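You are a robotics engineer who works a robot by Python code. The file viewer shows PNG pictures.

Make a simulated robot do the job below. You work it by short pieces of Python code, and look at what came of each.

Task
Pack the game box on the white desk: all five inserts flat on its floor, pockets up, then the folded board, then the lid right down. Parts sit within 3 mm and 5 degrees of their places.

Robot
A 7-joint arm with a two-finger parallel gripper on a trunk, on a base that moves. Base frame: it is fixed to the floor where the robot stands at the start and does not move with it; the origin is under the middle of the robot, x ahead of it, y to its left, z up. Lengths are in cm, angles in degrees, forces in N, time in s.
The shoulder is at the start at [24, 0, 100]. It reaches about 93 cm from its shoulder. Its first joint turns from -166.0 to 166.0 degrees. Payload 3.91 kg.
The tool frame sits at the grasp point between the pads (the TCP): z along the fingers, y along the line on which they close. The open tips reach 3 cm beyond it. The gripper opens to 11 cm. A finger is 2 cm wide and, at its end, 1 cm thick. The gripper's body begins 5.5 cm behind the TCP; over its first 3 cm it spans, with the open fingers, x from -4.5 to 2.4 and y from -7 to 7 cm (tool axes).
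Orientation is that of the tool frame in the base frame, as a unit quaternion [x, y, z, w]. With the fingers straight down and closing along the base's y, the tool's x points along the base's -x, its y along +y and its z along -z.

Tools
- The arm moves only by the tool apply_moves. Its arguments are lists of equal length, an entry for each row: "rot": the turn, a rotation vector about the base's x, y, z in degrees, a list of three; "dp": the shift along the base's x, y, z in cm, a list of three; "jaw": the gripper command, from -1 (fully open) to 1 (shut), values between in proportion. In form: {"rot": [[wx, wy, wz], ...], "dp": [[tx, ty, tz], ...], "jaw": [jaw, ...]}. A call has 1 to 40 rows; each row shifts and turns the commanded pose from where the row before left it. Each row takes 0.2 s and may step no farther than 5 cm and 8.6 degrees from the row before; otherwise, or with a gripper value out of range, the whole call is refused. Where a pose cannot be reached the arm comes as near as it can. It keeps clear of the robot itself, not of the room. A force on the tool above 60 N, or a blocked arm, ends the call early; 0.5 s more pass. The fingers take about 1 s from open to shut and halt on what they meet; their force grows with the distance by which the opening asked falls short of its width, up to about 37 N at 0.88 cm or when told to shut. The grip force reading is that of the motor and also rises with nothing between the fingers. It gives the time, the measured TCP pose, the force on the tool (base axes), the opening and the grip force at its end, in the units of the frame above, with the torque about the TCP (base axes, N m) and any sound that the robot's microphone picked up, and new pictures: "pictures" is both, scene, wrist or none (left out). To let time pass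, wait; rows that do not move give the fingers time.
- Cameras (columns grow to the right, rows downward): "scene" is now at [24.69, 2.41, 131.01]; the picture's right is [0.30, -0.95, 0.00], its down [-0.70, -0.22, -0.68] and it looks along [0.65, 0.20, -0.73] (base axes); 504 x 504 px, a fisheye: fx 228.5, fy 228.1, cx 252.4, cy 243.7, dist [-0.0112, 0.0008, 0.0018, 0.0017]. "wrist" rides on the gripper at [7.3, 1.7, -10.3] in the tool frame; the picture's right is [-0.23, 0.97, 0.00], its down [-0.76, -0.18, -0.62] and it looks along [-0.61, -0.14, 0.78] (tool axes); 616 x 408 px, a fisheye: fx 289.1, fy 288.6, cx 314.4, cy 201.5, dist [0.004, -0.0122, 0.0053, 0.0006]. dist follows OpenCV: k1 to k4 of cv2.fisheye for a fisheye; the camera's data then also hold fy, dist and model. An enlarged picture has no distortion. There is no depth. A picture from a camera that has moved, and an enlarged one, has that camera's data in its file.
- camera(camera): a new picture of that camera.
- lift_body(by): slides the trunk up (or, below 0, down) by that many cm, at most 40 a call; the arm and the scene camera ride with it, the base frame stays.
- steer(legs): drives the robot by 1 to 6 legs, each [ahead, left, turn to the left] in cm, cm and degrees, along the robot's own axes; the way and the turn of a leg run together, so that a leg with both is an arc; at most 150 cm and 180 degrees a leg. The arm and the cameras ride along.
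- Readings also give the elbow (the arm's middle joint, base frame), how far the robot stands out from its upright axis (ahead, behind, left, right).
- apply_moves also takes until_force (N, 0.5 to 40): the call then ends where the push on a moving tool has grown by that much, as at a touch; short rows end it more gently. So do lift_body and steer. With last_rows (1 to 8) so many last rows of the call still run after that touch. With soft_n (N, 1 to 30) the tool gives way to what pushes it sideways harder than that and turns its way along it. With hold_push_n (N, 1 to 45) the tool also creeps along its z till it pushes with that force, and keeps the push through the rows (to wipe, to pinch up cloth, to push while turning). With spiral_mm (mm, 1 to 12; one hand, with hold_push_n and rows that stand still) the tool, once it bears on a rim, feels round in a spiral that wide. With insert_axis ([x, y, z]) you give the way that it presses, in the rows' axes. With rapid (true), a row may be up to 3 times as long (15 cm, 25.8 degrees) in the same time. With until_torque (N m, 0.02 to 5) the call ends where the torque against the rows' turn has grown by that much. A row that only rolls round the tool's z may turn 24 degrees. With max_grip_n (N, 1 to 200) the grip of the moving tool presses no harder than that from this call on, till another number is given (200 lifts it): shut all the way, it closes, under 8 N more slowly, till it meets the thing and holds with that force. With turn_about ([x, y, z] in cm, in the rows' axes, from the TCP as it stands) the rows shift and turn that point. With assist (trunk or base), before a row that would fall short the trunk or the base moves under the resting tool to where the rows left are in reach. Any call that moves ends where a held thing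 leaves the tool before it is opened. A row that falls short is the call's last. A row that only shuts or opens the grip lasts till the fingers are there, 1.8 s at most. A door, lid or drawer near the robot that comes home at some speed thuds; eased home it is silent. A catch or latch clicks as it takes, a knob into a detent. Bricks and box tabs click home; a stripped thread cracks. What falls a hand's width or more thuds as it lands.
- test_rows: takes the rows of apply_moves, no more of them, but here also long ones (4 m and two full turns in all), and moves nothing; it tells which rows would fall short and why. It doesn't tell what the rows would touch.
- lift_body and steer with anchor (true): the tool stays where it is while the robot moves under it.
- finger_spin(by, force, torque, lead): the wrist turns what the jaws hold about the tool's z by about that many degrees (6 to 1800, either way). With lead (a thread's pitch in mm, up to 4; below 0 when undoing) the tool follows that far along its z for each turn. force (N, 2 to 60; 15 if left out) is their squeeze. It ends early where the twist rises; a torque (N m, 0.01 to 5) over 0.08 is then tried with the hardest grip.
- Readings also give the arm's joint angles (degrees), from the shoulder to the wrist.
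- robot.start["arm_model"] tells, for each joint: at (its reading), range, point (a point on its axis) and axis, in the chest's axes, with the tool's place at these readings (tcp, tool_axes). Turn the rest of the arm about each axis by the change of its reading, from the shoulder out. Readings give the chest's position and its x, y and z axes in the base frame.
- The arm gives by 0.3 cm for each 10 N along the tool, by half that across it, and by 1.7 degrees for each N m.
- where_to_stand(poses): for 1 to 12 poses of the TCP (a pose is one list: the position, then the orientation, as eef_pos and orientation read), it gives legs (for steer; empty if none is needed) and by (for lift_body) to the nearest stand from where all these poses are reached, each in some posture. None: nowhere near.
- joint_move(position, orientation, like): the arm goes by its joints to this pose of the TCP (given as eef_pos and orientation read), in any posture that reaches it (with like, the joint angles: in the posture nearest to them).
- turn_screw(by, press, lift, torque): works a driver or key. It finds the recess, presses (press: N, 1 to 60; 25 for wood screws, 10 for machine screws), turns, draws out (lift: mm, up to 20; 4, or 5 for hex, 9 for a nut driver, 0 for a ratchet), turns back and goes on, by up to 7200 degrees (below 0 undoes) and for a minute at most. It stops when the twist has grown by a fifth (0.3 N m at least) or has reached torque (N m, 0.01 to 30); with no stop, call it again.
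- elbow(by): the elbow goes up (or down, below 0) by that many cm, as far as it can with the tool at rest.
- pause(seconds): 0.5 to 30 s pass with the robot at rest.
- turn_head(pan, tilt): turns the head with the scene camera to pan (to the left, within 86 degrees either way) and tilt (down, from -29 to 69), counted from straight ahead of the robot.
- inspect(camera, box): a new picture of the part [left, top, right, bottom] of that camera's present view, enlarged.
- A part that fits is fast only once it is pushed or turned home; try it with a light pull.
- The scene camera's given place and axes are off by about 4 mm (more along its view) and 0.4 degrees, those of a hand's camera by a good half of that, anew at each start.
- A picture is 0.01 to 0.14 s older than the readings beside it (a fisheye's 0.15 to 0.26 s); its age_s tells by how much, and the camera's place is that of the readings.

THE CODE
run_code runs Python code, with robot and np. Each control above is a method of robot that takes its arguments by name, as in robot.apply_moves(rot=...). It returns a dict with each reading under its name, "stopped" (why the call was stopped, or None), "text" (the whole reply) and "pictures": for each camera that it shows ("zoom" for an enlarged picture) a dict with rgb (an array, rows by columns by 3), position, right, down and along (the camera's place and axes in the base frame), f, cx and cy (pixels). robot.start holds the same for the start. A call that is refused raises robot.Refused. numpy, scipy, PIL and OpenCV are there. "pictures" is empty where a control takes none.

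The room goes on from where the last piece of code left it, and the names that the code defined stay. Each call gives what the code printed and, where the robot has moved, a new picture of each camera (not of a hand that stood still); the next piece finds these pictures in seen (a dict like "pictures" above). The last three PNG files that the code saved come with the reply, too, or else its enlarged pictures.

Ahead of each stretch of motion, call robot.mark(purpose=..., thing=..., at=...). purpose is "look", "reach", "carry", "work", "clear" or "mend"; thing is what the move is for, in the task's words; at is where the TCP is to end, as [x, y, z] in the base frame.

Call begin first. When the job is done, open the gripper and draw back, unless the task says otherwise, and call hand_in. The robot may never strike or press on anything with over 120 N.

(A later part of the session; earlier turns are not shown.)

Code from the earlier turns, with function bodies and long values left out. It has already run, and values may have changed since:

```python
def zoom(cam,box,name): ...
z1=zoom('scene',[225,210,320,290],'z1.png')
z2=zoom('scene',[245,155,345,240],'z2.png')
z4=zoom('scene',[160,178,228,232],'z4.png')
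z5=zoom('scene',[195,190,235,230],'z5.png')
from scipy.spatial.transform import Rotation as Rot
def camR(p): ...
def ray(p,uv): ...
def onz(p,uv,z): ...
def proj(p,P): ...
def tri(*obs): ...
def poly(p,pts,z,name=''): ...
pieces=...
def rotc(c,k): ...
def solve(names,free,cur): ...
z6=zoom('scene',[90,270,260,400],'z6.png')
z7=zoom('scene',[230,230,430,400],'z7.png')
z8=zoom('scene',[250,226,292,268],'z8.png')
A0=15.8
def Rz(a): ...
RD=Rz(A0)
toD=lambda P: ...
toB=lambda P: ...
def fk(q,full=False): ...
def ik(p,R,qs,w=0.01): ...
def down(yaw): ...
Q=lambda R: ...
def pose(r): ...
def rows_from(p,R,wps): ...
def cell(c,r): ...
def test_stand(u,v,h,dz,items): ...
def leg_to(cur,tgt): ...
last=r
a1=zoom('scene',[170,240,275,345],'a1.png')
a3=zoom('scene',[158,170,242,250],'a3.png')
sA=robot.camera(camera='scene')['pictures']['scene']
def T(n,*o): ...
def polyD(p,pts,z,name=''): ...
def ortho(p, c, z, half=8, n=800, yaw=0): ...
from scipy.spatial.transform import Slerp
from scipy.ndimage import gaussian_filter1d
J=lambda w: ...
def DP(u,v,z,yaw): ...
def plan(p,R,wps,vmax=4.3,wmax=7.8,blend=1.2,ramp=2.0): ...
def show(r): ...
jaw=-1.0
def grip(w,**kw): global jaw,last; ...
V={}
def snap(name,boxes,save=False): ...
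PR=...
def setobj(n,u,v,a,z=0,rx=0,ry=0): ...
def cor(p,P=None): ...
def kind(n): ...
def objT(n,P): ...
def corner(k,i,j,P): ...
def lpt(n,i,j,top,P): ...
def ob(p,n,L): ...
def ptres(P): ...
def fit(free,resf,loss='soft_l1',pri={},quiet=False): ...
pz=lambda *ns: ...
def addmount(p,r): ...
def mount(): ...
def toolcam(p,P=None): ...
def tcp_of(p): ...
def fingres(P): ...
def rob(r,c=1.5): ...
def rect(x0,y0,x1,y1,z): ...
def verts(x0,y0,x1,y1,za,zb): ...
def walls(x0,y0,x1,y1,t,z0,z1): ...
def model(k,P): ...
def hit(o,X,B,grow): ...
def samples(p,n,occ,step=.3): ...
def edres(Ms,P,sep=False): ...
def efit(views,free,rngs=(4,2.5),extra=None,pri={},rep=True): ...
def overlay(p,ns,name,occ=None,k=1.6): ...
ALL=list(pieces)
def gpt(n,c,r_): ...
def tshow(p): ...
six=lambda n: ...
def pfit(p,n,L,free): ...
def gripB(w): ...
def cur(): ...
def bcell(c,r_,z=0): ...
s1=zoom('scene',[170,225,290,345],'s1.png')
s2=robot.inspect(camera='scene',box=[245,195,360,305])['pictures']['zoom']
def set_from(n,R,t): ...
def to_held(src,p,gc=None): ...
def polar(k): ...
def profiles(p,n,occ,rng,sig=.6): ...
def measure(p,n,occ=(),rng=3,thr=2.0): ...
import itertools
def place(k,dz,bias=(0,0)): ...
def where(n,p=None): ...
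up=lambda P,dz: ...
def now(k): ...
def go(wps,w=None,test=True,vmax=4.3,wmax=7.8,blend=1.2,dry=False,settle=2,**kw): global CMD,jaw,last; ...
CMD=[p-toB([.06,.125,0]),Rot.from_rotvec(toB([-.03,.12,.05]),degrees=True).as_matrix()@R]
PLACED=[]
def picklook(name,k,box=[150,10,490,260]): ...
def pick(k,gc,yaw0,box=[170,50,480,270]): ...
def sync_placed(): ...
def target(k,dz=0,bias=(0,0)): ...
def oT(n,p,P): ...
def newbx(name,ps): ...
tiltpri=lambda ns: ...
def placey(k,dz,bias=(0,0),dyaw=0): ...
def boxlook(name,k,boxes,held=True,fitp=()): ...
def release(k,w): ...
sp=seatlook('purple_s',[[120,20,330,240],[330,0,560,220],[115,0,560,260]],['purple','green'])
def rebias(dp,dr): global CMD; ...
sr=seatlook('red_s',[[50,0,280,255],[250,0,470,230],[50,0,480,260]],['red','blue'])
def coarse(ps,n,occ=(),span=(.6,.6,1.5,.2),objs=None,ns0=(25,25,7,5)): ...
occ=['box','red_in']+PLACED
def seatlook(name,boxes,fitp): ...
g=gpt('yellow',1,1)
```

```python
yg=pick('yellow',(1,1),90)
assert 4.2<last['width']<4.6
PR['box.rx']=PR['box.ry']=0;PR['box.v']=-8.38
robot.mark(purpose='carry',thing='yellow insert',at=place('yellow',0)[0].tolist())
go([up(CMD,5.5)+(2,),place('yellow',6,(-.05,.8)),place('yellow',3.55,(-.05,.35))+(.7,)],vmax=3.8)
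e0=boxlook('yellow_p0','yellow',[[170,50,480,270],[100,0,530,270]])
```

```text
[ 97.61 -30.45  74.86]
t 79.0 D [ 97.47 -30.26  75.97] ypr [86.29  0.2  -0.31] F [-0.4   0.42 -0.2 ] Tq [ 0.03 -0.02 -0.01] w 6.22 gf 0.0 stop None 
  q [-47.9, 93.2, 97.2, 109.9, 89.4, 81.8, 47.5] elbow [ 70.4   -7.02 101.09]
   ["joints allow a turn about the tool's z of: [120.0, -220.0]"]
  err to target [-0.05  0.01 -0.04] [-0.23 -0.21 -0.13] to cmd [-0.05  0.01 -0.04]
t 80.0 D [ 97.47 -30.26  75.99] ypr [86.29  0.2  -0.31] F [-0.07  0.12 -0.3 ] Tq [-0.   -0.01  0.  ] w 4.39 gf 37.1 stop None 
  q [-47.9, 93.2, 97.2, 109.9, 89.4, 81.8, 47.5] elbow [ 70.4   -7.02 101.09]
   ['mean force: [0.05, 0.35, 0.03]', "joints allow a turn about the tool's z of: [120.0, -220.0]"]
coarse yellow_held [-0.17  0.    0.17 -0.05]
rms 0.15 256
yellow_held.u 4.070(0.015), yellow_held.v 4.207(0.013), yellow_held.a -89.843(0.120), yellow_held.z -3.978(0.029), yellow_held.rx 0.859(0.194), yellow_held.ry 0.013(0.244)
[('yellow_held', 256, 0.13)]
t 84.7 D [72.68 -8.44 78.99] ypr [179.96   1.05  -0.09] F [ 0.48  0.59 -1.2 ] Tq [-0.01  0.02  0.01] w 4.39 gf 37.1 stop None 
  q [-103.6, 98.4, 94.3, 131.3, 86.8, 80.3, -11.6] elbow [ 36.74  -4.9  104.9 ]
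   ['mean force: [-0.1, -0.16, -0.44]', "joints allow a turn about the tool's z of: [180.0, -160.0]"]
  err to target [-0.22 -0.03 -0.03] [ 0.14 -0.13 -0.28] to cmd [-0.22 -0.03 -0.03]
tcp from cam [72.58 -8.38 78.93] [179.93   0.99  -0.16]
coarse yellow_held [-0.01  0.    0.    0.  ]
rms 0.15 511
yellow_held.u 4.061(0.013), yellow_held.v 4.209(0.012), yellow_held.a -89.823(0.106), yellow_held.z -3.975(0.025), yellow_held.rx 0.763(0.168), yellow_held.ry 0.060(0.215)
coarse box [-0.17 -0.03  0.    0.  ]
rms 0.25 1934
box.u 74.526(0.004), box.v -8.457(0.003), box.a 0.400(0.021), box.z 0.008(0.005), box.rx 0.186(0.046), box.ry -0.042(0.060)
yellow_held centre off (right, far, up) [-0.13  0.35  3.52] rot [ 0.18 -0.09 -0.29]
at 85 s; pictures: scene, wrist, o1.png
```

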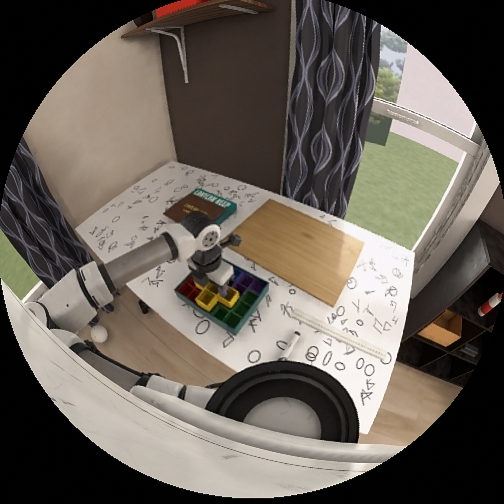

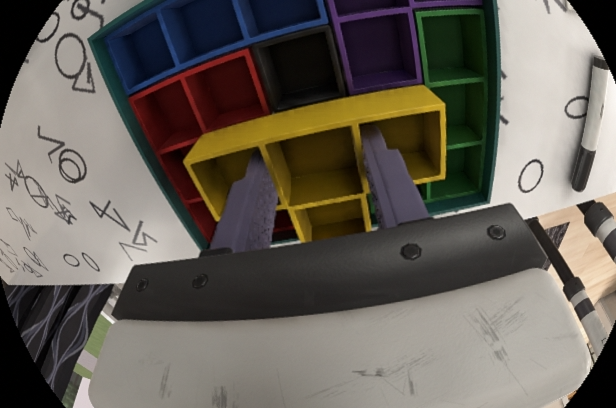

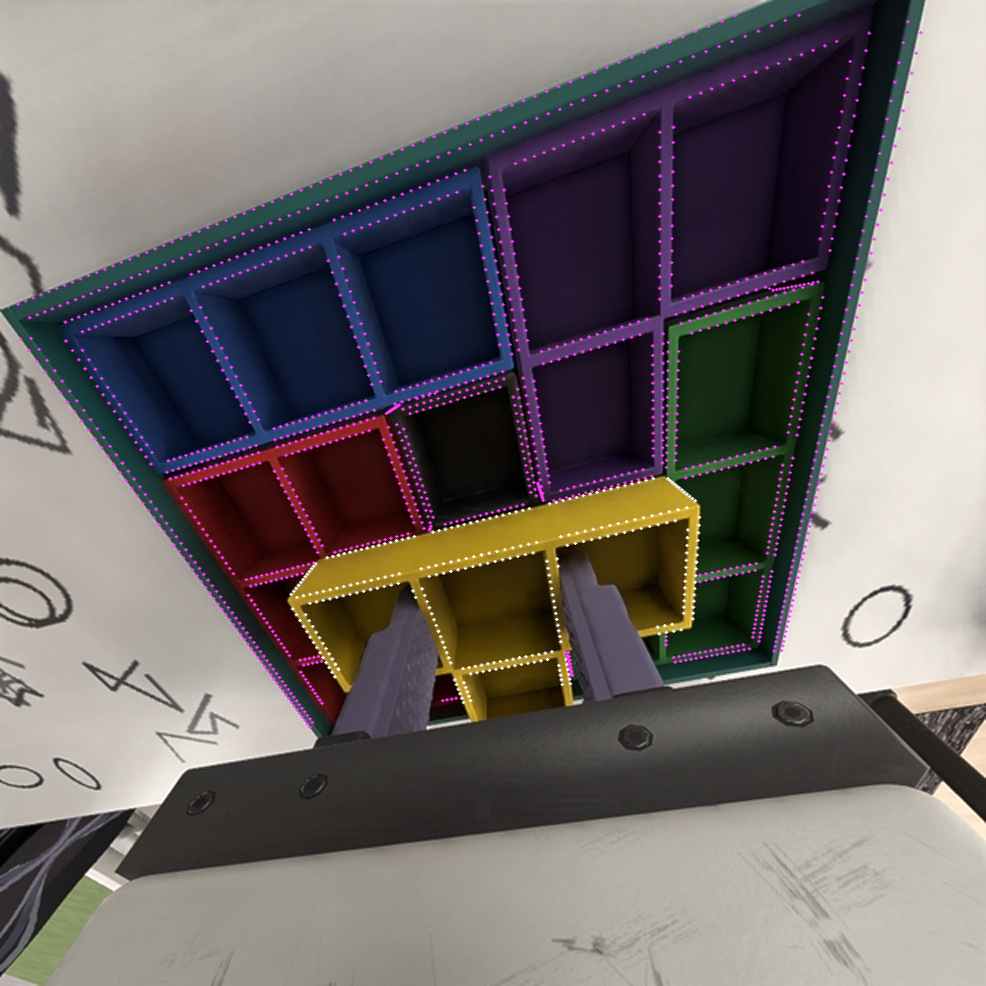

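```python
def boxfit(z,extra_occ=()):
    objs=['box']+PLACED;occ=objs+list(extra_occ);PR['box.rx']=PR['box.ry']=0
    coarse(z[-1:],'box',occ,(.3,.3,.5,.24),objs,(15,15,5,9))
    efit([(p,objs,occ) for p in z],six('box'),rngs=(5,4,3,3,2),pri=tiltpri(['box']),rep=False)
boxfit(e0,['yellow_held']);where('yellow_held',e0[0]);overlay(e0[-1],['box','yellow_held']+PLACED,'o2.png')
PR['box.rx']=PR['box.ry']=0
go([placey('yellow',3.25,(-.02,-.02),.2)],vmax=.2,blend=.5,until_force=4)
e1=snap('yellow_p1',[[170,50,480,270],[100,0,530,270]]);boxfit(e1,['yellow_held']);where('yellow_held',e1[0]);overlay(e1[0],['box','yellow_held']+PLACED,'o1.png')
```

```text
coarse box [ 0.    0.    0.   -0.03]
rms 0.25 1937
box.u 74.526(0.004), box.v -8.457(0.003), box.a 0.400(0.021), box.z 0.007(0.005), box.rx 0.186(0.046), box.ry -0.043(0.060)
yellow_held centre off (right, far, up) [-0.13  0.35  3.52] rot [ 0.18 -0.09 -0.29]
t 86.1 D [72.24 -8.31 78.54] ypr [-179.48    0.94   -0.1 ] F [ 0.89  0.58 -1.1 ] Tq [ 0.01 -0.07 -0.02] w 4.39 gf 37.4 stop None 
  q [-104.5, 98.3, 94.7, 131.9, 87.4, 80.0, -11.8] elbow [ 36.22  -4.97 104.66]
   ['mean force: [1.09, 0.98, -0.17]', "joints allow a turn about the tool's z of: [180.0, -160.0]"]
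  err to target [-0.03  0.07  0.06] [ 0.11 -0.22 -0.04] to cmd [-0.03  0.07  0.06]
coarse box [0.07 0.04 0.12 0.09]
rms 0.24 1932
box.u 74.592(0.003), box.v -8.423(0.003), box.a 0.521(0.021), box.z 0.106(0.005), box.rx 0.147(0.045), box.ry -0.012(0.058)
yellow_held centre off (right, far, up) [-0.08 -0.1   3.21] rot [ 0.2  -0.04  0.04]
at 86 s; pictures: scene, wrist, o2.png, o1.png
```

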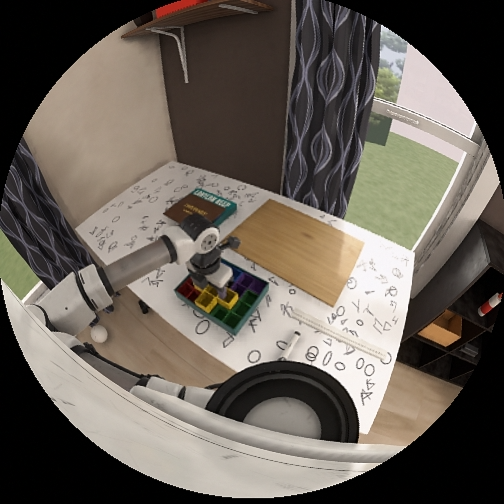

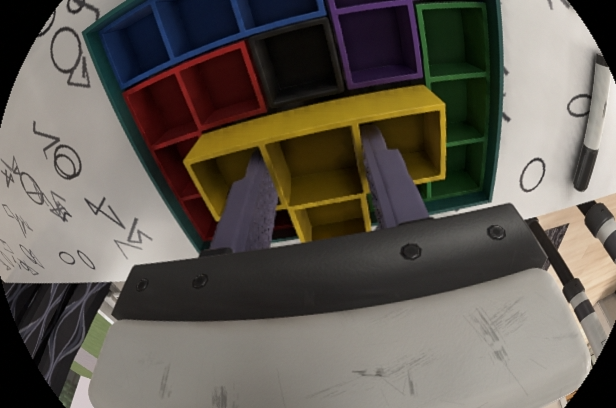

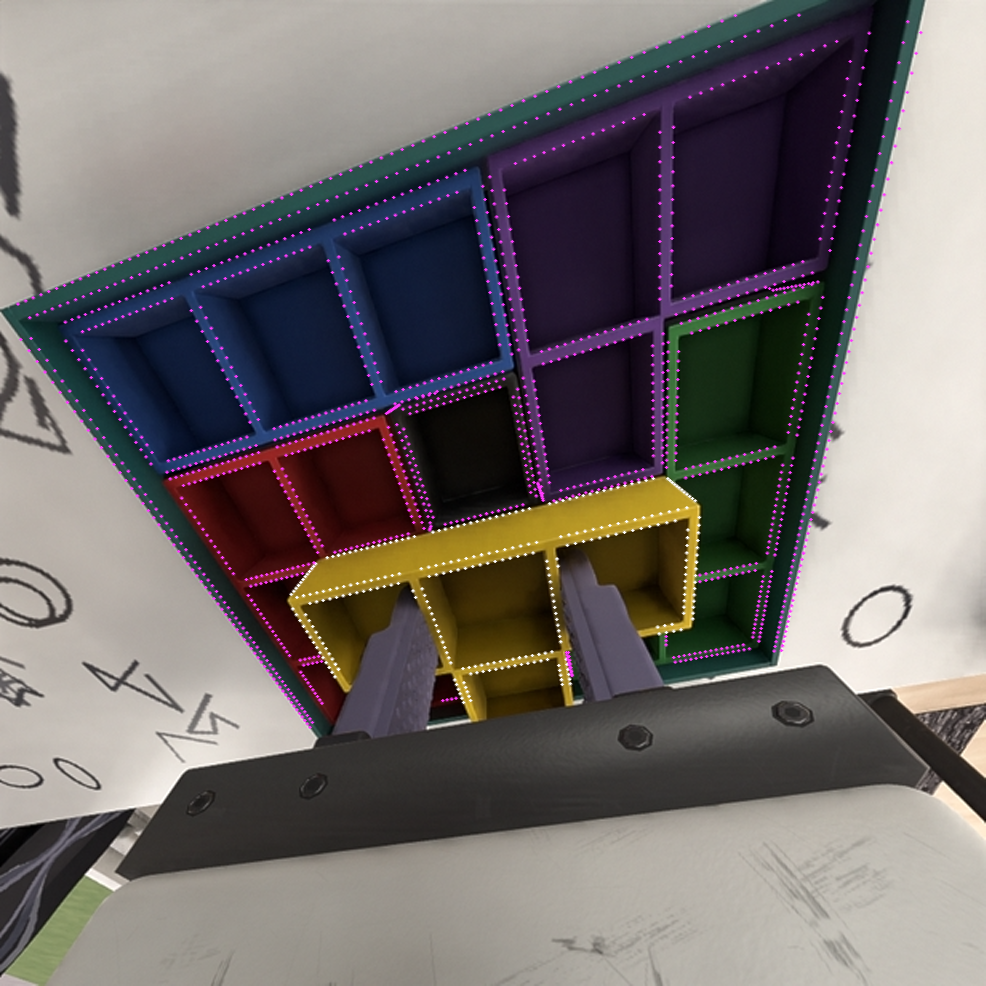

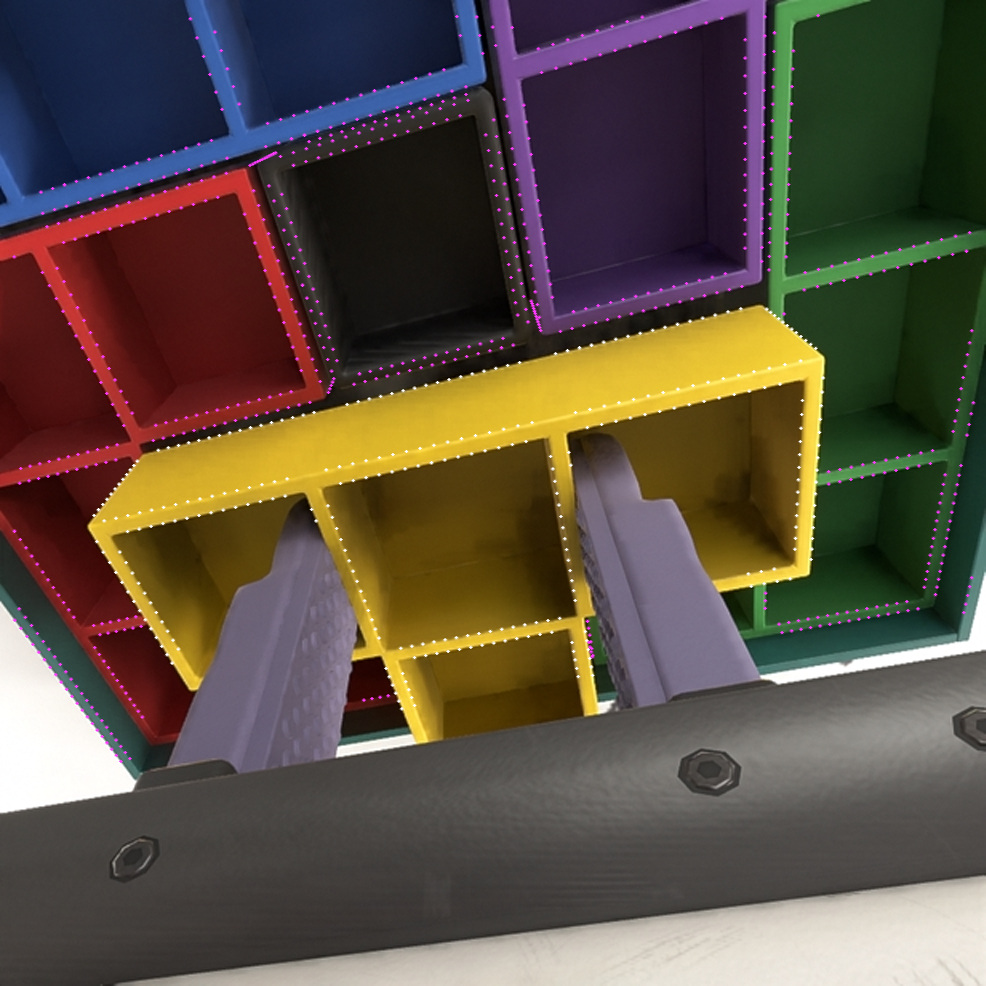

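```python
go([up(CMD,-.9)+(.3,),up(CMD,-3.4)],vmax=.5,blend=.6,until_force=4.5,settle=1);now('yellow')
```

```text
t 88.7 D [72.3  -8.55 75.4 ] ypr [-179.36    0.94   -0.1 ] F [ 0.61 -0.8   0.3 ] Tq [0.01 0.09 0.  ] w 4.39 gf 36.9 stop stopped in row 10: the force on the tool changed by as much as was asked; the commanded pose now lies on the row's line, as far along as the tool got 
  q [-103.4, 96.2, 99.5, 131.6, 92.0, 77.9, -12.9] elbow [ 36.63  -4.6  103.07]
   ["joints allow a turn about the tool's z of: [180.0, -160.0]", "stopped in row 10: the force on the tool changed by as much as was asked; the commanded pose now lies on the row's line, as far along as the tool got"]
  err to target [0.03 0.02 0.2 ] [ 0.03 -0.18  0.09] to cmd [ 0.03  0.02 -0.  ]
yellow_held centre off (right, far, up) [-0.01 -0.04 -0.05] rot [ 0.17 -0.12  0.17]
at 89 s; pictures: scene, wrist
```

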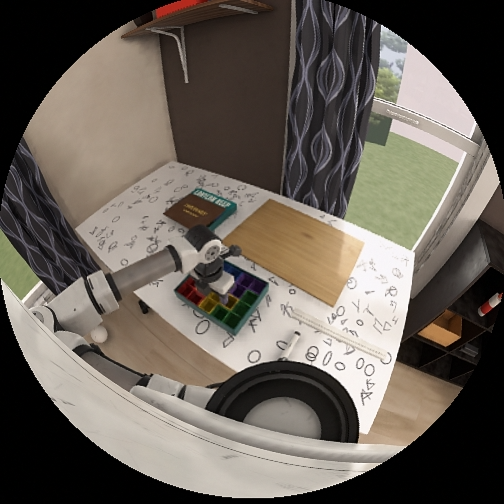

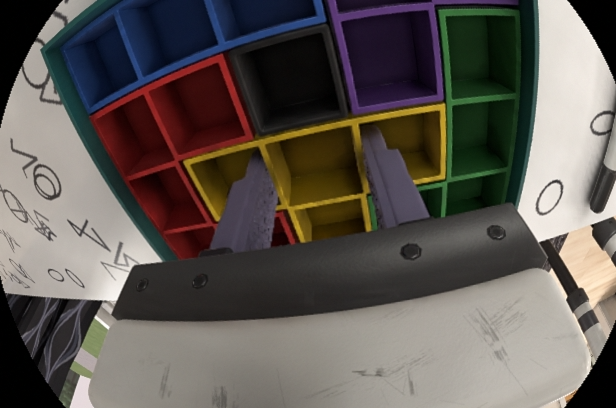

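```python
release('yellow',6.2);setobj('yellow_in',-.02,-.06,0,-.075)
sy=seatlook('yellow_s',[[40,0,300,260],[300,0,545,245],[70,0,540,260]],['yellow','red','blue','green'])
sl=robot.inspect(camera='scene',box=[158,170,242,250])['pictures']['zoom'];sl['kind']='s'
PR.update(lidL=22.6,lidW=18.4,lidH=3.7,boardL=20.6,boardW=16.4,boardH=.6)
setobj('lid_a',100,22,-1,71);setobj('board_a',95,22,-1,74.7)
setobj('box_s',74.75,-8.45,.35,0)
for p in (z1,a1,s1,z8): p['bx']='box_s'
setobj('blue',108.3,-34.3,8.3,.1)
for n in pieces: PR[n+'.z']=.12
efit([(s2,['green','red','purple','yellow'],['green','red','purple','yellow']),(s1,['box'],[]),(z2,ALL,ALL),(z1,['box'],[])],[f's{i}' for i in range(6)]+['o0','o1','o2'],rngs=(6,4,3,2))
LO=[(z4,'board_a',[(-1,-1,1,49,358),(1,-1,1,413,373),(1,1,1,452,199),(-1,1,1,133,190)]),(z4,'lid_a',[(-1,-1,1,54,325),(1,-1,1,439,339),(1,1,1,483,158),(-1,1,1,141,148),(1,-1,0,441,379),(1,1,0,489,200)]),
(a3,'board_a',[(-1,-1,1,50,285),(1,-1,1,261,398),(1,1,1,419,265),(-1,1,1,211,174)]),(a3,'lid_a',[(1,-1,1,307,380),(1,1,1,476,236),(-1,1,1,255,143),(1,-1,0,316,414),(1,1,0,478,272)])]
def lres(P):
    o=[]
    for p,n,L in LO:
        R,t=oT(n,p,P);k=kind(n);q=cor(p,P)
        o+=[proj(q,R@[i*P[k+'L']/2,j*P[k+'W']/2,top*P[k+'H']]+t)[0]-[u,v] for i,j,top,u,v in L]
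    return np.concatenate(o)
stack=lambda P:np.r_[(P['board_a.z']-P['lid_a.z']-P['lidH'])/.01,(P['lid_a.z']-70.98)/.05]
LF=pz('lid_a','board_a')+['lid_a.z','board_a.z','lidL','lidW','lidH','boardL','boardW','boardH']
fit(LF,lambda P:np.r_[lres(P),stack(P)],loss='linear',pri={'boardH':(.6,.1)})
efit([(p,['lid_a','board_a'],['lid_a','board_a']) for p in (z4,z5,a3)],LF,rngs=(4,3,2),extra=stack)
overlay(a3,['lid_a','board_a'],'o1.png');overlay(z4,['lid_a','board_a'],'o3.png')
for n,p,uv,z in [('keypad l',z6,(168,98),68.5),('keypad r',z6,(321,101),68.5),('car near',z6,(272,216),0),('car r',z6,(300,178),0),('edge l',z6,(5,88),71),('edge m',z6,(250,91),71),('edge m',z6,(400,95),71),('edge m2',z7,(20,148),71),('edge r',z7,(376,155),71),('wood nl',z1,(53,101),71.9)]:
    p['kind']='s';p['st']=0;print(n,toD(onz(cor(p),uv,z)))
for uv in[(5,283),(130,281),(560,228)]: print('edge',toD(onz(cor(V['yellow_p1']['full']),uv,71)))
```

```text
t 89.7 D [72.29 -8.55 75.4 ] ypr [-179.36    0.94   -0.1 ] F [ 0.04 -0.22  0.6 ] Tq [-0.02 -0.02  0.01] w 6.23 gf 0.1 stop None 
  q [-103.4, 96.2, 99.5, 131.6, 92.0, 77.9, -12.9] elbow [ 36.63  -4.6  103.07]
   ['mean force: [0.12, 0.09, 0.12]', "joints allow a turn about the tool's z of: [180.0, -160.0]"]
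coarse box [-0.1   0.09  0.15 -0.07]
rms 0.22 3034
box.u 74.486(0.004), box.v -8.322(0.003), box.a 0.511(0.025), box.z 0.071(0.006), box.rx 0.024(0.039), box.ry -0.207(0.066), yellow_in.u 0.093(0.008), yellow_in.v 0.098(0.012), yellow_in.a 0.129(0.111), red_in.u -0.114(0.020), red_in.v -0.031(0.009), red_in.a 0.265(0.130), blue_in.u -0.077(0.008), blue_in.v -0.032(0.005), blue_in.a 0.003(0.055), green_in.u 0.034(0.012), green_in.v -0.021(0.007), green_in.a 0.016(0.091), yellow_in.z -0.039(0.021), red_in.z -0.080(0.027), blue_in.z -0.096(0.015), green_in.z -0.054(0.017)
rms 0.35 5072
s0 -0.638(0.045), s1 0.151(0.037), s2 0.705(0.023), s3 -0.350(0.028), s4 -0.027(0.035), s5 -0.293(0.023), o0 -0.073(0.014), o1 -0.059(0.040), o2 0.115(0.028)
[('green', 415, 0.7), ('red', 487, 0.86), ('purple', 333, 0.3), ('yellow', 277, 1.14), ('box', 904, 0.4), ('green', 360, 0.57), ('red', 478, 0.62), ('purple', 340, 0.38), ('yellow', 356, 0.38), ('blue', 248, 0.93), ('box', 865, 0.77)]
rms 1.42 41
lid_a.u 100.424(0.052), lid_a.v 22.509(0.035), lid_a.a -1.151(0.115), board_a.u 95.944(0.064), board_a.v 22.531(0.045), board_a.a -0.627(0.129), lid_a.z 70.963(0.041), board_a.z 74.114(0.049), lidL 22.595(0.053), lidW 18.409(0.059), lidH 3.152(0.048), boardL 20.483(0.054), boardW 16.339(0.065), boardH 0.515(0.065)
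rms 0.33 1736
lid_a.u 100.500(0.027), lid_a.v 22.500(0.015), lid_a.a -1.269(0.062), board_a.u 96.023(0.026), board_a.v 22.643(0.016), board_a.a -1.061(0.068), lid_a.z 70.855(0.027), board_a.z 74.135(0.021), lidL 22.417(0.022), lidW 18.254(0.040), lidH 3.276(0.027), boardL 20.433(0.022), boardW 16.512(0.024), boardH 0.491(0.018)
[('lid_a', 303, 0.46), ('board_a', 369, 0.45), ('lid_a', 225, 0.46), ('board_a', 194, 0.49), ('lid_a', 286, 0.49), ('board_a', 357, 0.3)]
keypad l [57.46 46.95 68.5 ]
keypad r [57.79 22.93 68.5 ]
car near [59.37 55.79  0.  ]
car r [69.72 51.39  0.  ]
edge l [56.92 70.55 71.  ]
edge m [57.73 33.1  71.  ]
edge m [57.86 10.23 71.  ]
edge m2 [57.85  1.29 71.  ]
edge r [ 58.73 -63.73  71.  ]
wood nl [90.36  5.   71.9 ]
edge [57.34 74.52 71.  ]
edge [57.93 19.78 71.  ]
edge [ 55.2  -33.79  71.  ]
at 90 s; pictures: scene, wrist, o2.png, o1.png, o3.png
```

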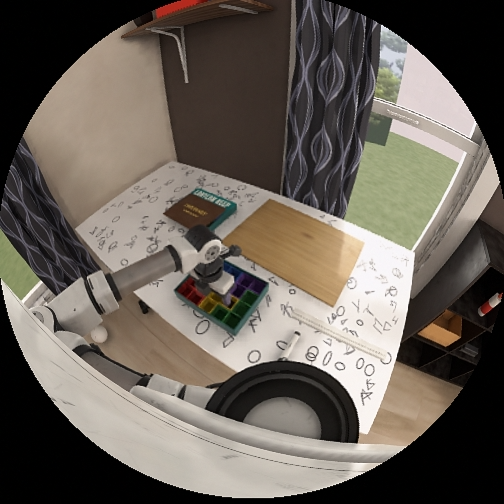

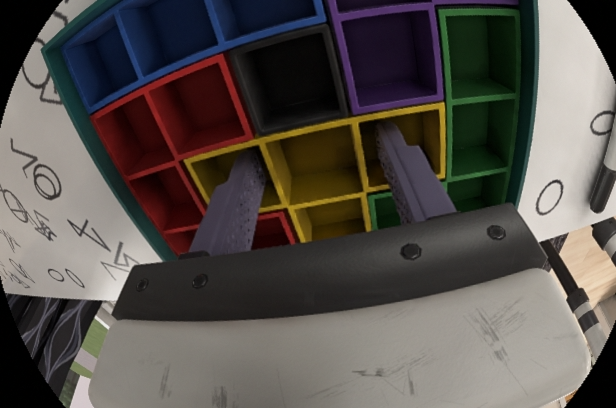

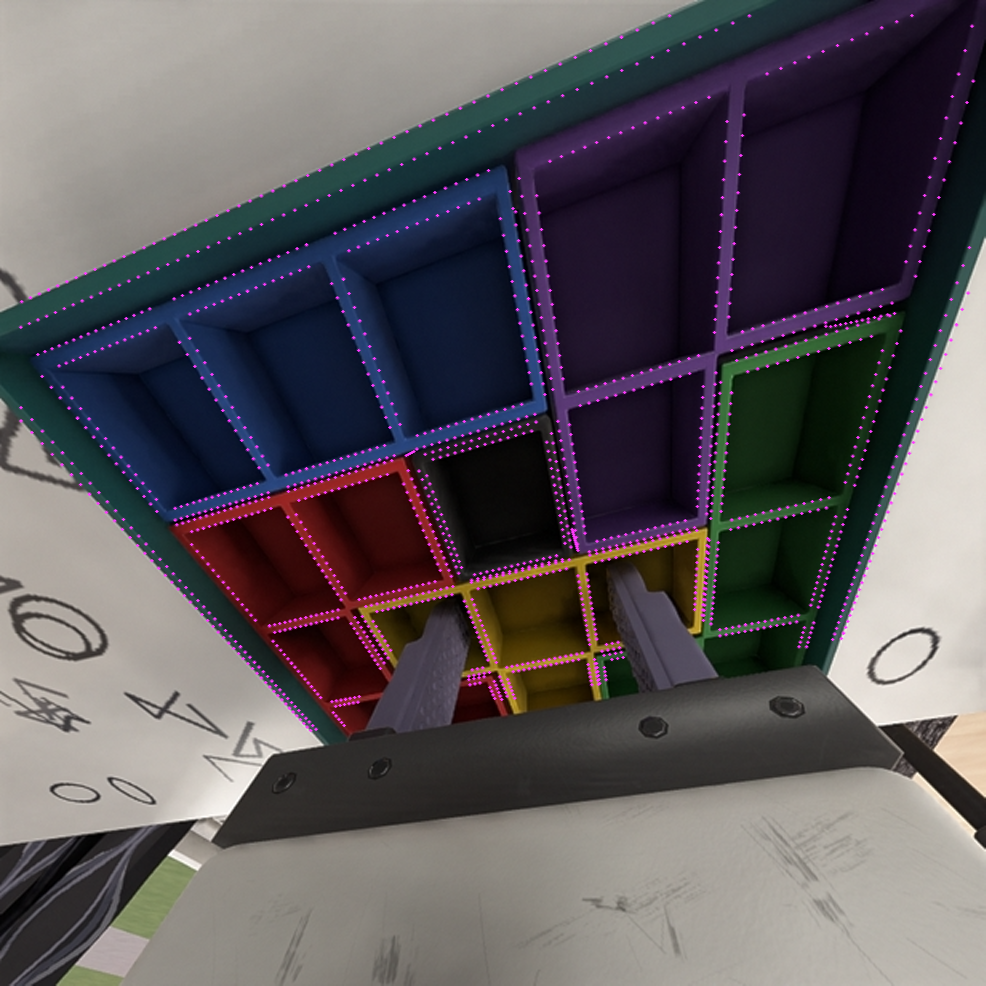

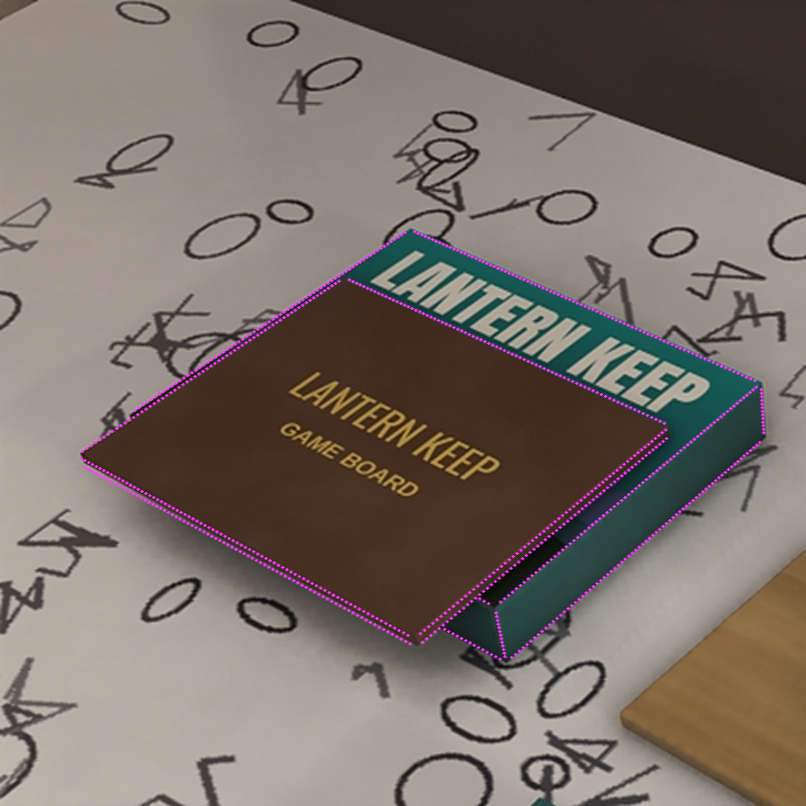

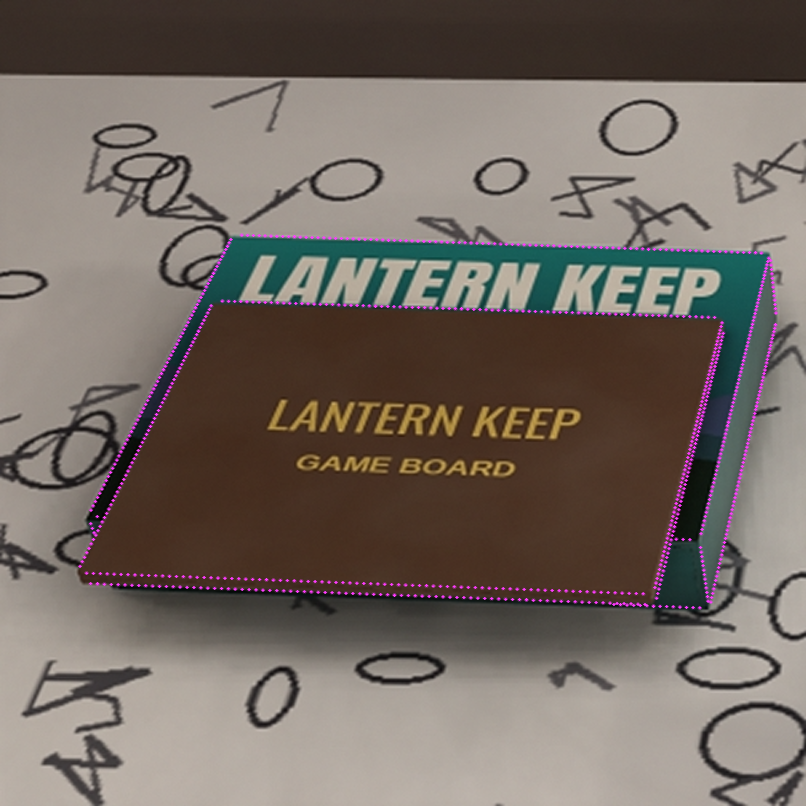

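```python
sA['kind']='s'
for n,uv,z in[('ball',(99,334),4),('curtain',(108,326),0),('curtain',(88,325),0),('curtain',(120,300),0),('car',(144,307),2)]: print(n,toD(onz(cor(sA),uv,z)))
def HZ(pitch=0,yaw=0,side=1,roll=0):
    # fingers along +u, nose down by pitch; side=1: tool y up (camera left)
    R=np.array([[0,side,0],[0,0,side],[1,0,0.]]).T
    return RD@Rot.from_euler('ZYX',[yaw,pitch,roll],degrees=True).as_matrix()@R
def base_now():
    C=np.array(last['chest axes']);h=np.degrees(np.arctan2(C[0,1],C[0,0]));c=np.array(last['chest position'])-Rz(h)@[14.2,0,0];return np.array([c[0],c[1],0]),h
def emu(stand,P):
    b,h=base_now();M=Rz(h-A0-stand[2]);return b+M@(P[0]-toB([stand[0],stand[1],stand[3]])),M@P[1]
def chain(ws):
    dp,rot=rows_from(*CMD,ws);print('   ',robot.test_rows(dp=dp,rot=rot,jaw=[jaw]*len(dp))['text'][:170])
    q=np.array(last['joint angles']);C=np.array(last['chest axes']).T;c=np.array(last['chest position']);a=CMD;out=[]
    for w in ws:
        sl_=Slerp([0,1],Rot.from_matrix([a[1],w[1]]))
        for s in np.linspace(0,1,7)[1:]: q,e=ik((a[0]+(w[0]-a[0])*s-c)@C,C.T@sl_(s).as_matrix(),q)
        out.append(np.r_[q.round(),e]);a=w
    return np.array(out)
for B1,B2 in[((22,15,0,0),(-13,12,0,0)),((24,3,20,0),(-11,0,20,0)),((24,3,20,0),(-3,0,20,0)),((25,8,0,0),(-8,5,0,0))]:
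  for side in(1,-1):
    ws=[up(CMD,8),emu(B1,DP(112,22.5,82,180)),emu(B1,DP(112,22.5,75,180)),emu(B2,DP(75,19,75,180)),emu(B2,DP(75,19,83,180))]
    ws+=[emu(B2,(toB(p),HZ(a,0,side))) for p,a in[((46,19,80),15),((46,19,74.5),0),((53,19,74.5),0),((53,19,72.5),0),((53,19,80),0),((63,-8.4,80),0),((63,-8.4,75.5),0),((74,-8.4,79),60)]]
    print(B1,B2,side);o=chain(ws);print(o[[2,6,8,11,12]])
```

```text
ball [26.41 69.09  4.  ]
curtain [34.77 71.43  0.  ]
curtain [22.85 85.47  0.  ]
curtain [54.53 80.18  0.  ]
car [63.09 59.03  2.  ]
(22, 15, 0, 0) (-13, 12, 0, 0) 1
    would fall short: row 6, 7, 8, 9, 10, 11, 12, 13 (row 6: joint 4 at its end (1 is at the shoulder); short by 6.3 cm and 24.0 degrees; another posture of the arm reaches t
[[ -35.     91.    100.     58.     84.     83.    -22.      0.  ]
 [-155.     47.    147.    142.    164.     11.    -98.      2.86]
 [-153.     33.    147.    132.    164.     14.    -91.      1.61]
 [ -73.    -47.     73.    115.    159.     13.    -25.      0.  ]
 [-101.    -66.     71.    101.    164.     33.     -6.     25.03]]
(22, 15, 0, 0) (-13, 12, 0, 0) -1
    would fall short: row 6, 7, 8, 9, 10, 11, 12 (row 6: joint 4 at its end (1 is at the shoulder); short by 8.1 cm and 31.0 degrees; another posture of the arm reaches the l
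[[ -35.     91.    100.     58.     84.     83.    -22.      0.  ]
 [-155.     47.    147.    142.    164.     11.     82.      2.88]
 [-153.     33.    147.    132.    164.     14.     88.      1.63]
 [ -73.    -47.     73.    115.    159.     13.    155.      0.  ]
 [-101.    -66.     71.    101.    164.     34.    172.     25.04]]
(24, 3, 20, 0) (-11, 0, 20, 0) 1
    would fall short: row 6, 7, 8, 9, 10, 11, 12, 13 (row 6: joint 4 at its end (1 is at the shoulder); short by 5.2 cm and 20.0 degrees; another posture of the arm reaches t
[[ -18.     91.     99.     58.     84.     83.    -19.      0.  ]
 [-138.     48.    147.    141.    164.      7.    -98.      0.6 ]
 [-133.     35.    145.    132.    164.     12.    -94.      0.  ]
 [-115.      5.    147.    117.    164.     20.    -77.     10.77]
 [ -82.    -66.     69.    106.    164.     39.     -6.     24.78]]
(24, 3, 20, 0) (-11, 0, 20, 0) -1
    would fall short: row 6, 7, 8, 9, 10, 11, 12, 13 (row 6: joint 4, 5 at its end (1 is at the shoulder); short by 8.0 cm and 30.0 degrees; another posture of the arm reache
[[ -18.     91.     99.     58.     84.     83.    -19.      0.  ]
 [-138.     48.    147.    141.    164.      7.     82.      0.62]
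 [-133.     35.    145.    132.    164.     12.     86.      0.  ]
 [-115.      5.    147.    116.    164.     20.    103.     10.77]
 [ -81.    -66.     69.    106.    164.     40.    172.     24.78]]
(24, 3, 20, 0) (-3, 0, 20, 0) 1
    would fall short: row 6, 7, 8, 9, 10, 11, 12, 13 (row 6: joint 4 at its end (1 is at the shoulder); short by 10.5 cm and 39.0 degrees; another posture of the arm reaches 
[[ -18.     91.     99.     58.     84.     83.    -19.      0.  ]
 [-133.     70.    147.    146.    109.    -10.    -51.      2.29]
 [-112.     64.    146.    139.     78.    -27.    -21.      0.  ]
 [ -43.     39.    124.    129.     54.    -76.     13.      0.  ]
 [  -6.     51.     62.    110.    -28.   -107.     39.      0.  ]]
(24, 3, 20, 0) (-3, 0, 20, 0) -1
    would fall short: row 6, 7, 8, 9, 10, 11, 12, 13 (row 6: joint 4 at its end (1 is at the shoulder); short by 13.5 cm and 51.0 degrees; another posture of the arm reaches 
[[ -18.     91.     99.     58.     84.     83.    -19.      0.  ]
 [-133.     70.    147.    146.    109.    -10.    129.      2.31]
 [-112.     64.    146.    139.     78.    -27.    159.      0.  ]
 [ -17.     69.    126.    129.     37.   -103.    168.      0.  ]
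 [  -1.    124.    125.    111.    -75.    -46.    172.      0.83]]
(25, 8, 0, 0) (-8, 5, 0, 0) 1
    would fall short: row 6, 7, 8, 9, 10, 11, 12, 13 (row 6: the arm would meet the robot's body; short by 8.0 cm and 31.0 degrees; another posture of the arm reaches the las
[[ -45.   92.  100.   65.   84.   82.  -19.    0.]
 [-158.   59.  145.  142.  131.   -2.  -71.    0.]
 [-132.   59.  138.  134.   71.  -19.  -17.    0.]
 [ -77.   32.  123.  128.   53.  -61.   20.    0.]
 [ -28.   52.   60.  105.  -29. -103.   44.    0.]]
(25, 8, 0, 0) (-8, 5, 0, 0) -1
    would fall short: row 6, 7, 8, 9, 10, 11, 12, 13 (row 6: joint 4 at its end (1 is at the shoulder); short by 10.6 cm and 39.0 degrees; another posture of the arm reaches 
[[ -45.     92.    100.     65.     84.     82.    -19.      0.  ]
 [-159.     59.    145.    142.    131.     -2.    109.      0.  ]
 [-132.     59.    138.    134.     71.    -19.    163.      0.  ]
 [ -45.     69.    125.    127.     38.    -93.    168.      0.  ]
 [ -23.    124.    129.    108.    -72.    -41.    172.      2.32]]
at 90 s; pictures: scene, wrist
```

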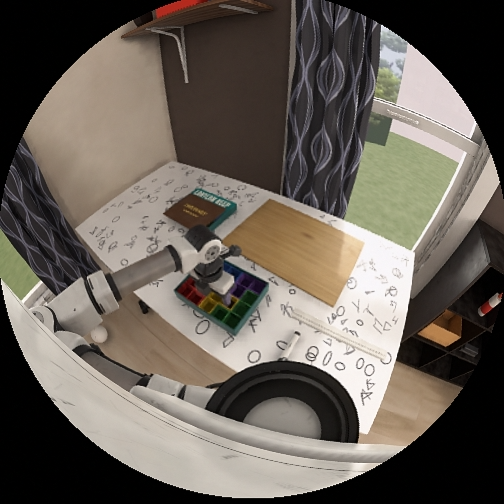

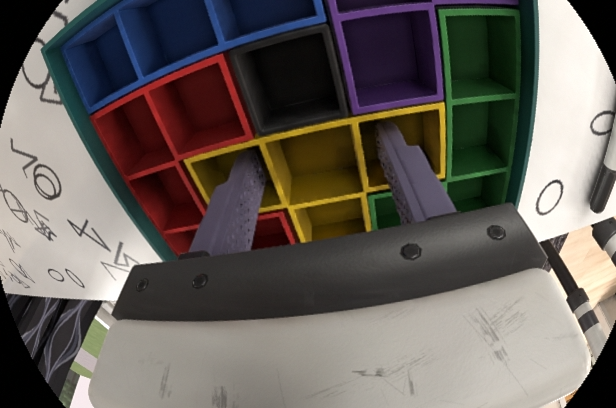

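```python
B1=(24,10,15,0)
for B2 in[(0,8,60,0),(-4,10,60,0),(0,12,75,0),(-6,14,45,0),(-4,10,60,-10),(2,16,60,0),(-8,20,30,0)]:
  for side in(1,-1):
    ws=[up(CMD,8),emu(B1,DP(112,22.5,82,180)),emu(B1,DP(112,22.5,75,180)),emu(B2,DP(75,18,75,180)),emu(B2,DP(75,18,83,180))]
    ws+=[emu(B2,(toB(p),HZ(a,0,side))) for p,a in[((47,18,80),15),((47,18,74.5),0),((53,18,74.5),0),((53,18,72.5),0),((53,18,80),0),((63,-8.4,80),0),((63,-8.4,75.5),0),((63,-8.4,76),20)]]
    print(B2,side);o=chain(ws);print(o[[2,3,6,8,11]])
```

```text
(0, 8, 60, 0) 1
    would fall short: row 6, 7, 8, 9, 10, 11, 12, 13 (row 6: joint 4, 5, 7 at its end (1 is at the shoulder); short by 7.3 cm and 29.0 degrees; another posture of the arm rea
[[ -22.     92.    100.     63.     84.     82.    -26.      0.  ]
 [  37.     90.     98.     67.     87.     83.    -43.      0.  ]
 [   9.     79.    100.    147.    164.     96.   -172.     19.96]
 [   4.     80.    101.    144.    164.     86.   -172.     19.5 ]
 [  58.     82.     97.     98.    164.     94.   -172.     16.66]]
(0, 8, 60, 0) -1
    would fall short: row 6, 7, 8, 9, 10, 11 (row 6: joint 4 at its end (1 is at the shoulder); short by 4.6 cm and 18.0 degrees; another posture of the arm reaches the last 
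[[-22.    92.   100.    63.    84.    82.   -26.     0.  ]
 [ 37.    90.    98.    67.    87.    83.   -43.     0.  ]
 [ 56.   110.   147.   143.   164.   115.   -67.     7.27]
 [ 56.   105.   147.   134.   164.   115.   -66.     6.31]
 [ 80.   100.   141.    95.   158.    99.   -52.     0.  ]]
(-4, 10, 60, 0) 1
    would fall short: row 6, 7, 8, 9, 10, 11, 12, 13 (row 6: joint 5, 7 at its end (1 is at the shoulder); short by 6.6 cm and 26.0 degrees; another posture of the arm reache
[[ -22.     92.    100.     63.     84.     82.    -26.      0.  ]
 [  46.     89.     97.     50.     86.     84.    -36.      0.  ]
 [   9.     79.     99.    147.    164.     94.   -172.     18.93]
 [  10.     80.    101.    136.    164.     84.   -172.     18.93]
 [  62.     83.     98.     87.    164.     87.   -172.     15.88]]
(-4, 10, 60, 0) -1
    would fall short: row 7, 8, 9, 10, 11 (row 7: joint 3, 4, 5 at its end (1 is at the shoulder); short by 4.4 cm and 13.0 degrees; another posture of the arm reaches the la
[[-22.    92.   100.    63.    84.    82.   -26.     0.  ]
 [ 46.    89.    97.    50.    86.    84.   -36.     0.  ]
 [ 58.   108.   147.   137.   164.   115.   -66.     5.16]
 [ 58.   104.   147.   127.   164.   114.   -64.     5.41]
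 [ 81.    99.   142.    86.   158.    93.   -50.     0.  ]]
(0, 12, 75, 0) 1
    would fall short: row 6, 7, 8, 9, 10, 11, 12, 13 (row 6: joint 5, 7 at its end (1 is at the shoulder); short by 6.3 cm and 25.0 degrees; another posture of the arm reache
[[ -22.     92.    100.     63.     84.     82.    -26.      0.  ]
 [  73.     88.     96.     33.     86.     85.    -31.      0.  ]
 [  34.     79.     98.    141.    164.     98.   -172.     18.85]
 [  35.     80.    100.    130.    164.     87.   -172.     18.78]
 [  87.     82.     98.     73.    164.     83.   -172.     15.19]]
(0, 12, 75, 0) -1
    would fall short: row 7, 8, 9, 10 (row 7: the arm would meet the robot's body; short by 5.5 cm and 15.0 degrees; another posture of the arm reaches the last pose; with as
[[-22.    92.   100.    63.    84.    82.   -26.     0.  ]
 [ 73.    88.    96.    33.    86.    85.   -31.     0.  ]
 [ 78.   106.   147.   131.   164.   115.   -65.     3.04]
 [ 77.   103.   147.   121.   164.   111.   -63.     3.69]
 [101.    95.   141.    74.   157.    87.   -46.     0.  ]]
(-6, 14, 45, 0) 1
    would fall short: row 6, 7, 8, 9, 10, 11, 12, 13 (row 6: joint 4, 5, 7 at its end (1 is at the shoulder); short by 7.1 cm and 28.0 degrees; another posture of the arm rea
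[[ -22.     92.    100.     63.     84.     82.    -26.      0.  ]
 [  26.     91.     98.     62.     86.     83.    -43.      0.  ]
 [  -2.     78.     99.    147.    164.     99.   -172.     19.61]
 [  -6.     79.    101.    141.    164.     88.   -172.     19.44]
 [  47.     82.     97.     92.    164.     92.   -172.     16.37]]
(-6, 14, 45, 0) -1
    would fall short: row 6, 7, 8, 9, 10, 11 (row 6: joint 4 at its end (1 is at the shoulder); short by 2.6 cm and 10.0 degrees; another posture of the arm reaches the last 
[[-22.    92.   100.    63.    84.    82.   -26.     0.  ]
 [ 26.    91.    98.    62.    86.    83.   -43.     0.  ]
 [ 43.   109.   147.   140.   164.   115.   -67.     6.26]
 [ 44.   104.   147.   131.   164.   115.   -65.     5.27]
 [ 67.    99.   141.    90.   157.    97.   -51.     0.  ]]
(-4, 10, 60, -10) 1
    would fall short: row 6, 7, 8, 9, 10, 11, 12, 13 (row 6: joint 4 at its end (1 is at the shoulder); short by 4.8 cm and 19.0 degrees; another posture of the arm reaches t
[[ -22.     92.    100.     63.     84.     82.    -26.      0.  ]
 [  46.     97.     95.     49.     81.     91.    -35.      0.  ]
 [  15.     82.     90.    147.    164.    103.   -172.     13.94]
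 [  10.     83.     92.    143.    164.     92.   -172.     14.03]
 [  60.     88.     93.     94.    164.     92.   -172.     12.25]]
(-4, 10, 60, -10) -1
    would fall short: row 6, 7, 8, 9, 10 (row 6: joint 4 at its end (1 is at the shoulder); short by 3.0 cm and 12.0 degrees; another posture of the arm reaches the last pose
[[-22.    92.   100.    63.    84.    82.   -26.     0.  ]
 [ 46.    97.    95.    49.    81.    91.   -35.     0.  ]
 [ 57.   122.   147.   147.   164.   115.   -69.     1.08]
 [ 56.   120.   147.   138.   164.   109.   -67.     1.9 ]
 [ 73.   106.   130.    94.   159.    94.   -40.     0.  ]]
(2, 16, 60, 0) 1
    would fall short: row 6, 7, 8, 9, 10, 11, 12, 13 (row 6: joint 4, 5, 7 at its end (1 is at the shoulder); short by 7.1 cm and 28.0 degrees; another posture of the arm rea
[[ -22.     92.    100.     63.     84.     82.    -26.      0.  ]
 [  44.     90.     97.     67.     87.     83.    -51.      0.  ]
 [  28.     77.     97.    147.    164.    113.   -172.     20.31]
 [  23.     78.     99.    140.    164.    101.   -172.     20.19]
 [  74.     82.     98.     83.    164.     95.   -172.     16.36]]
(2, 16, 60, 0) -1
    would fall short: row 6, 7, 8, 9, 10, 11 (row 6: the arm would meet the robot's body; short by 1.4 cm and 6.0 degrees; another posture of the arm reaches the last pose; w
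[[-22.    92.   100.    63.    84.    82.   -26.     0.  ]
 [ 44.    90.    97.    67.    87.    83.   -51.     0.  ]
 [ 75.   111.   147.   138.   147.   115.   -76.     6.45]
 [ 65.   103.   147.   129.   164.   115.   -65.     3.9 ]
 [ 92.    99.   143.    83.   149.    96.   -51.     0.  ]]
(-8, 20, 30, 0) 1
    would fall short: row 6, 7, 8, 9, 10, 11, 12, 13 (row 6: joint 4, 5, 7 at its end (1 is at the shoulder); short by 7.2 cm and 29.0 degrees; another posture of the arm rea
[[ -22.     92.    100.     63.     84.     82.    -26.      0.  ]
 [   9.     91.     99.     68.     85.     82.    -47.      0.  ]
 [ -13.     78.     98.    147.    164.    104.   -172.     20.12]
 [ -19.     79.    101.    143.    164.     92.   -172.     19.81]
 [  34.     82.     97.     93.    164.     95.   -172.     16.6 ]]
(-8, 20, 30, 0) -1
    would fall short: row 6, 7, 8, 9, 10, 11 (row 6: joint 4 at its end (1 is at the shoulder); short by 3.4 cm and 14.0 degrees; another posture of the arm reaches the last 
[[-22.    92.   100.    63.    84.    82.   -26.     0.  ]
 [  9.    91.    99.    68.    85.    82.   -47.     0.  ]
 [ 29.   109.   147.   142.   164.   115.   -67.     6.93]
 [ 30.   104.   147.   132.   164.   115.   -65.     5.16]
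 [ 54.    99.   141.    91.   156.    99.   -51.     0.  ]]
at 90 s; pictures: scene, wrist
```

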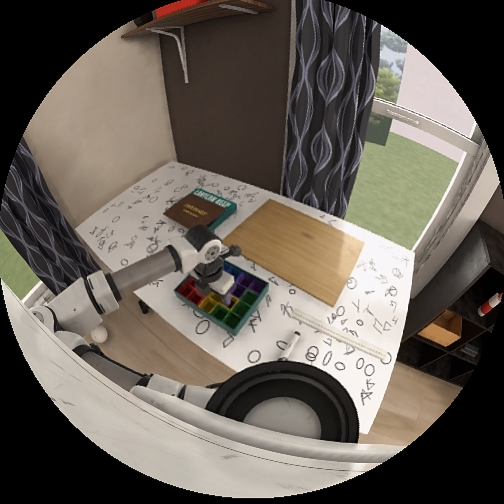

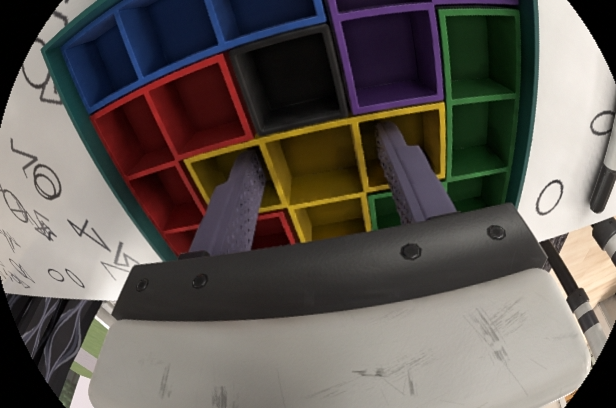

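```python
B1=(29.5,-13,30,0)
ws=[up(CMD,8),emu(B1,DP(112.5,22.3,81,179)),emu(B1,DP(112.5,22.3,75,179)),emu(B1,DP(74.5,18.5,75,180)),emu(B1,DP(77,18.5,84,180))]
print(chain(ws))
robot.mark(purpose='clear',thing='yellow insert',at=(CMD[0]+[0,0,8]).tolist())
go([up(CMD,7.5)],vmax=2.5,settle=0)
robot.mark(purpose='reach',thing='lid with the folded board on it',at=toB([112,22.3,75]).tolist())
def drive(stand):
    global last,CMD
    b,h=base_now();t=toB([stand[0],stand[1],0]);leg=leg_to([b[0],b[1],h],[t[0],t[1],A0+stand[2]]);print(leg)
    last=robot.steer(legs=[leg]);show(last);b2,h2=base_now();M=Rz(h2-h);CMD=[b2+M@(CMD[0]-b),M@CMD[1]]
    print('base',toD(b2),h2-A0,'cmd err',toD(cur()[0]-CMD[0]))
fin=snap('all_in',[[100,0,330,250],[300,0,530,240],[100,0,530,260]],True)
```

```text
every row is in reach
[[-105.  101.   88.  132.   80.   83.  -11.    0.]
 [ -20.   95.   96.   58.   82.   87.   -7.    0.]
 [ -19.   91.   99.   58.   85.   83.   -7.    0.]
 [ -77.   99.  102.  140.   93.   76.  -32.    0.]
 [ -76.  104.   87.  137.   78.   82.  -30.    0.]]
t 91.2 D [72.22 -8.57 82.89] ypr [-179.36    0.94   -0.1 ] F [ 0.32  0.01 -1.7 ] Tq [-0.01  0.   -0.01] w 6.23 gf 0.0 stop None 
  q [-105.1, 101.5, 88.6, 131.6, 80.8, 82.5, -11.2] elbow [ 36.01  -5.41 106.89]
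   ["joints allow a turn about the tool's z of: [180.0, -130.0]"]
  err to target [0.07 0.03 0.01] [ 0.12 -0.23  0.13] to cmd [0.07 0.03 0.01]
at 91 s; pictures: scene, wrist, all_in_0.png, all_in_1.png, all_in_2.png
```

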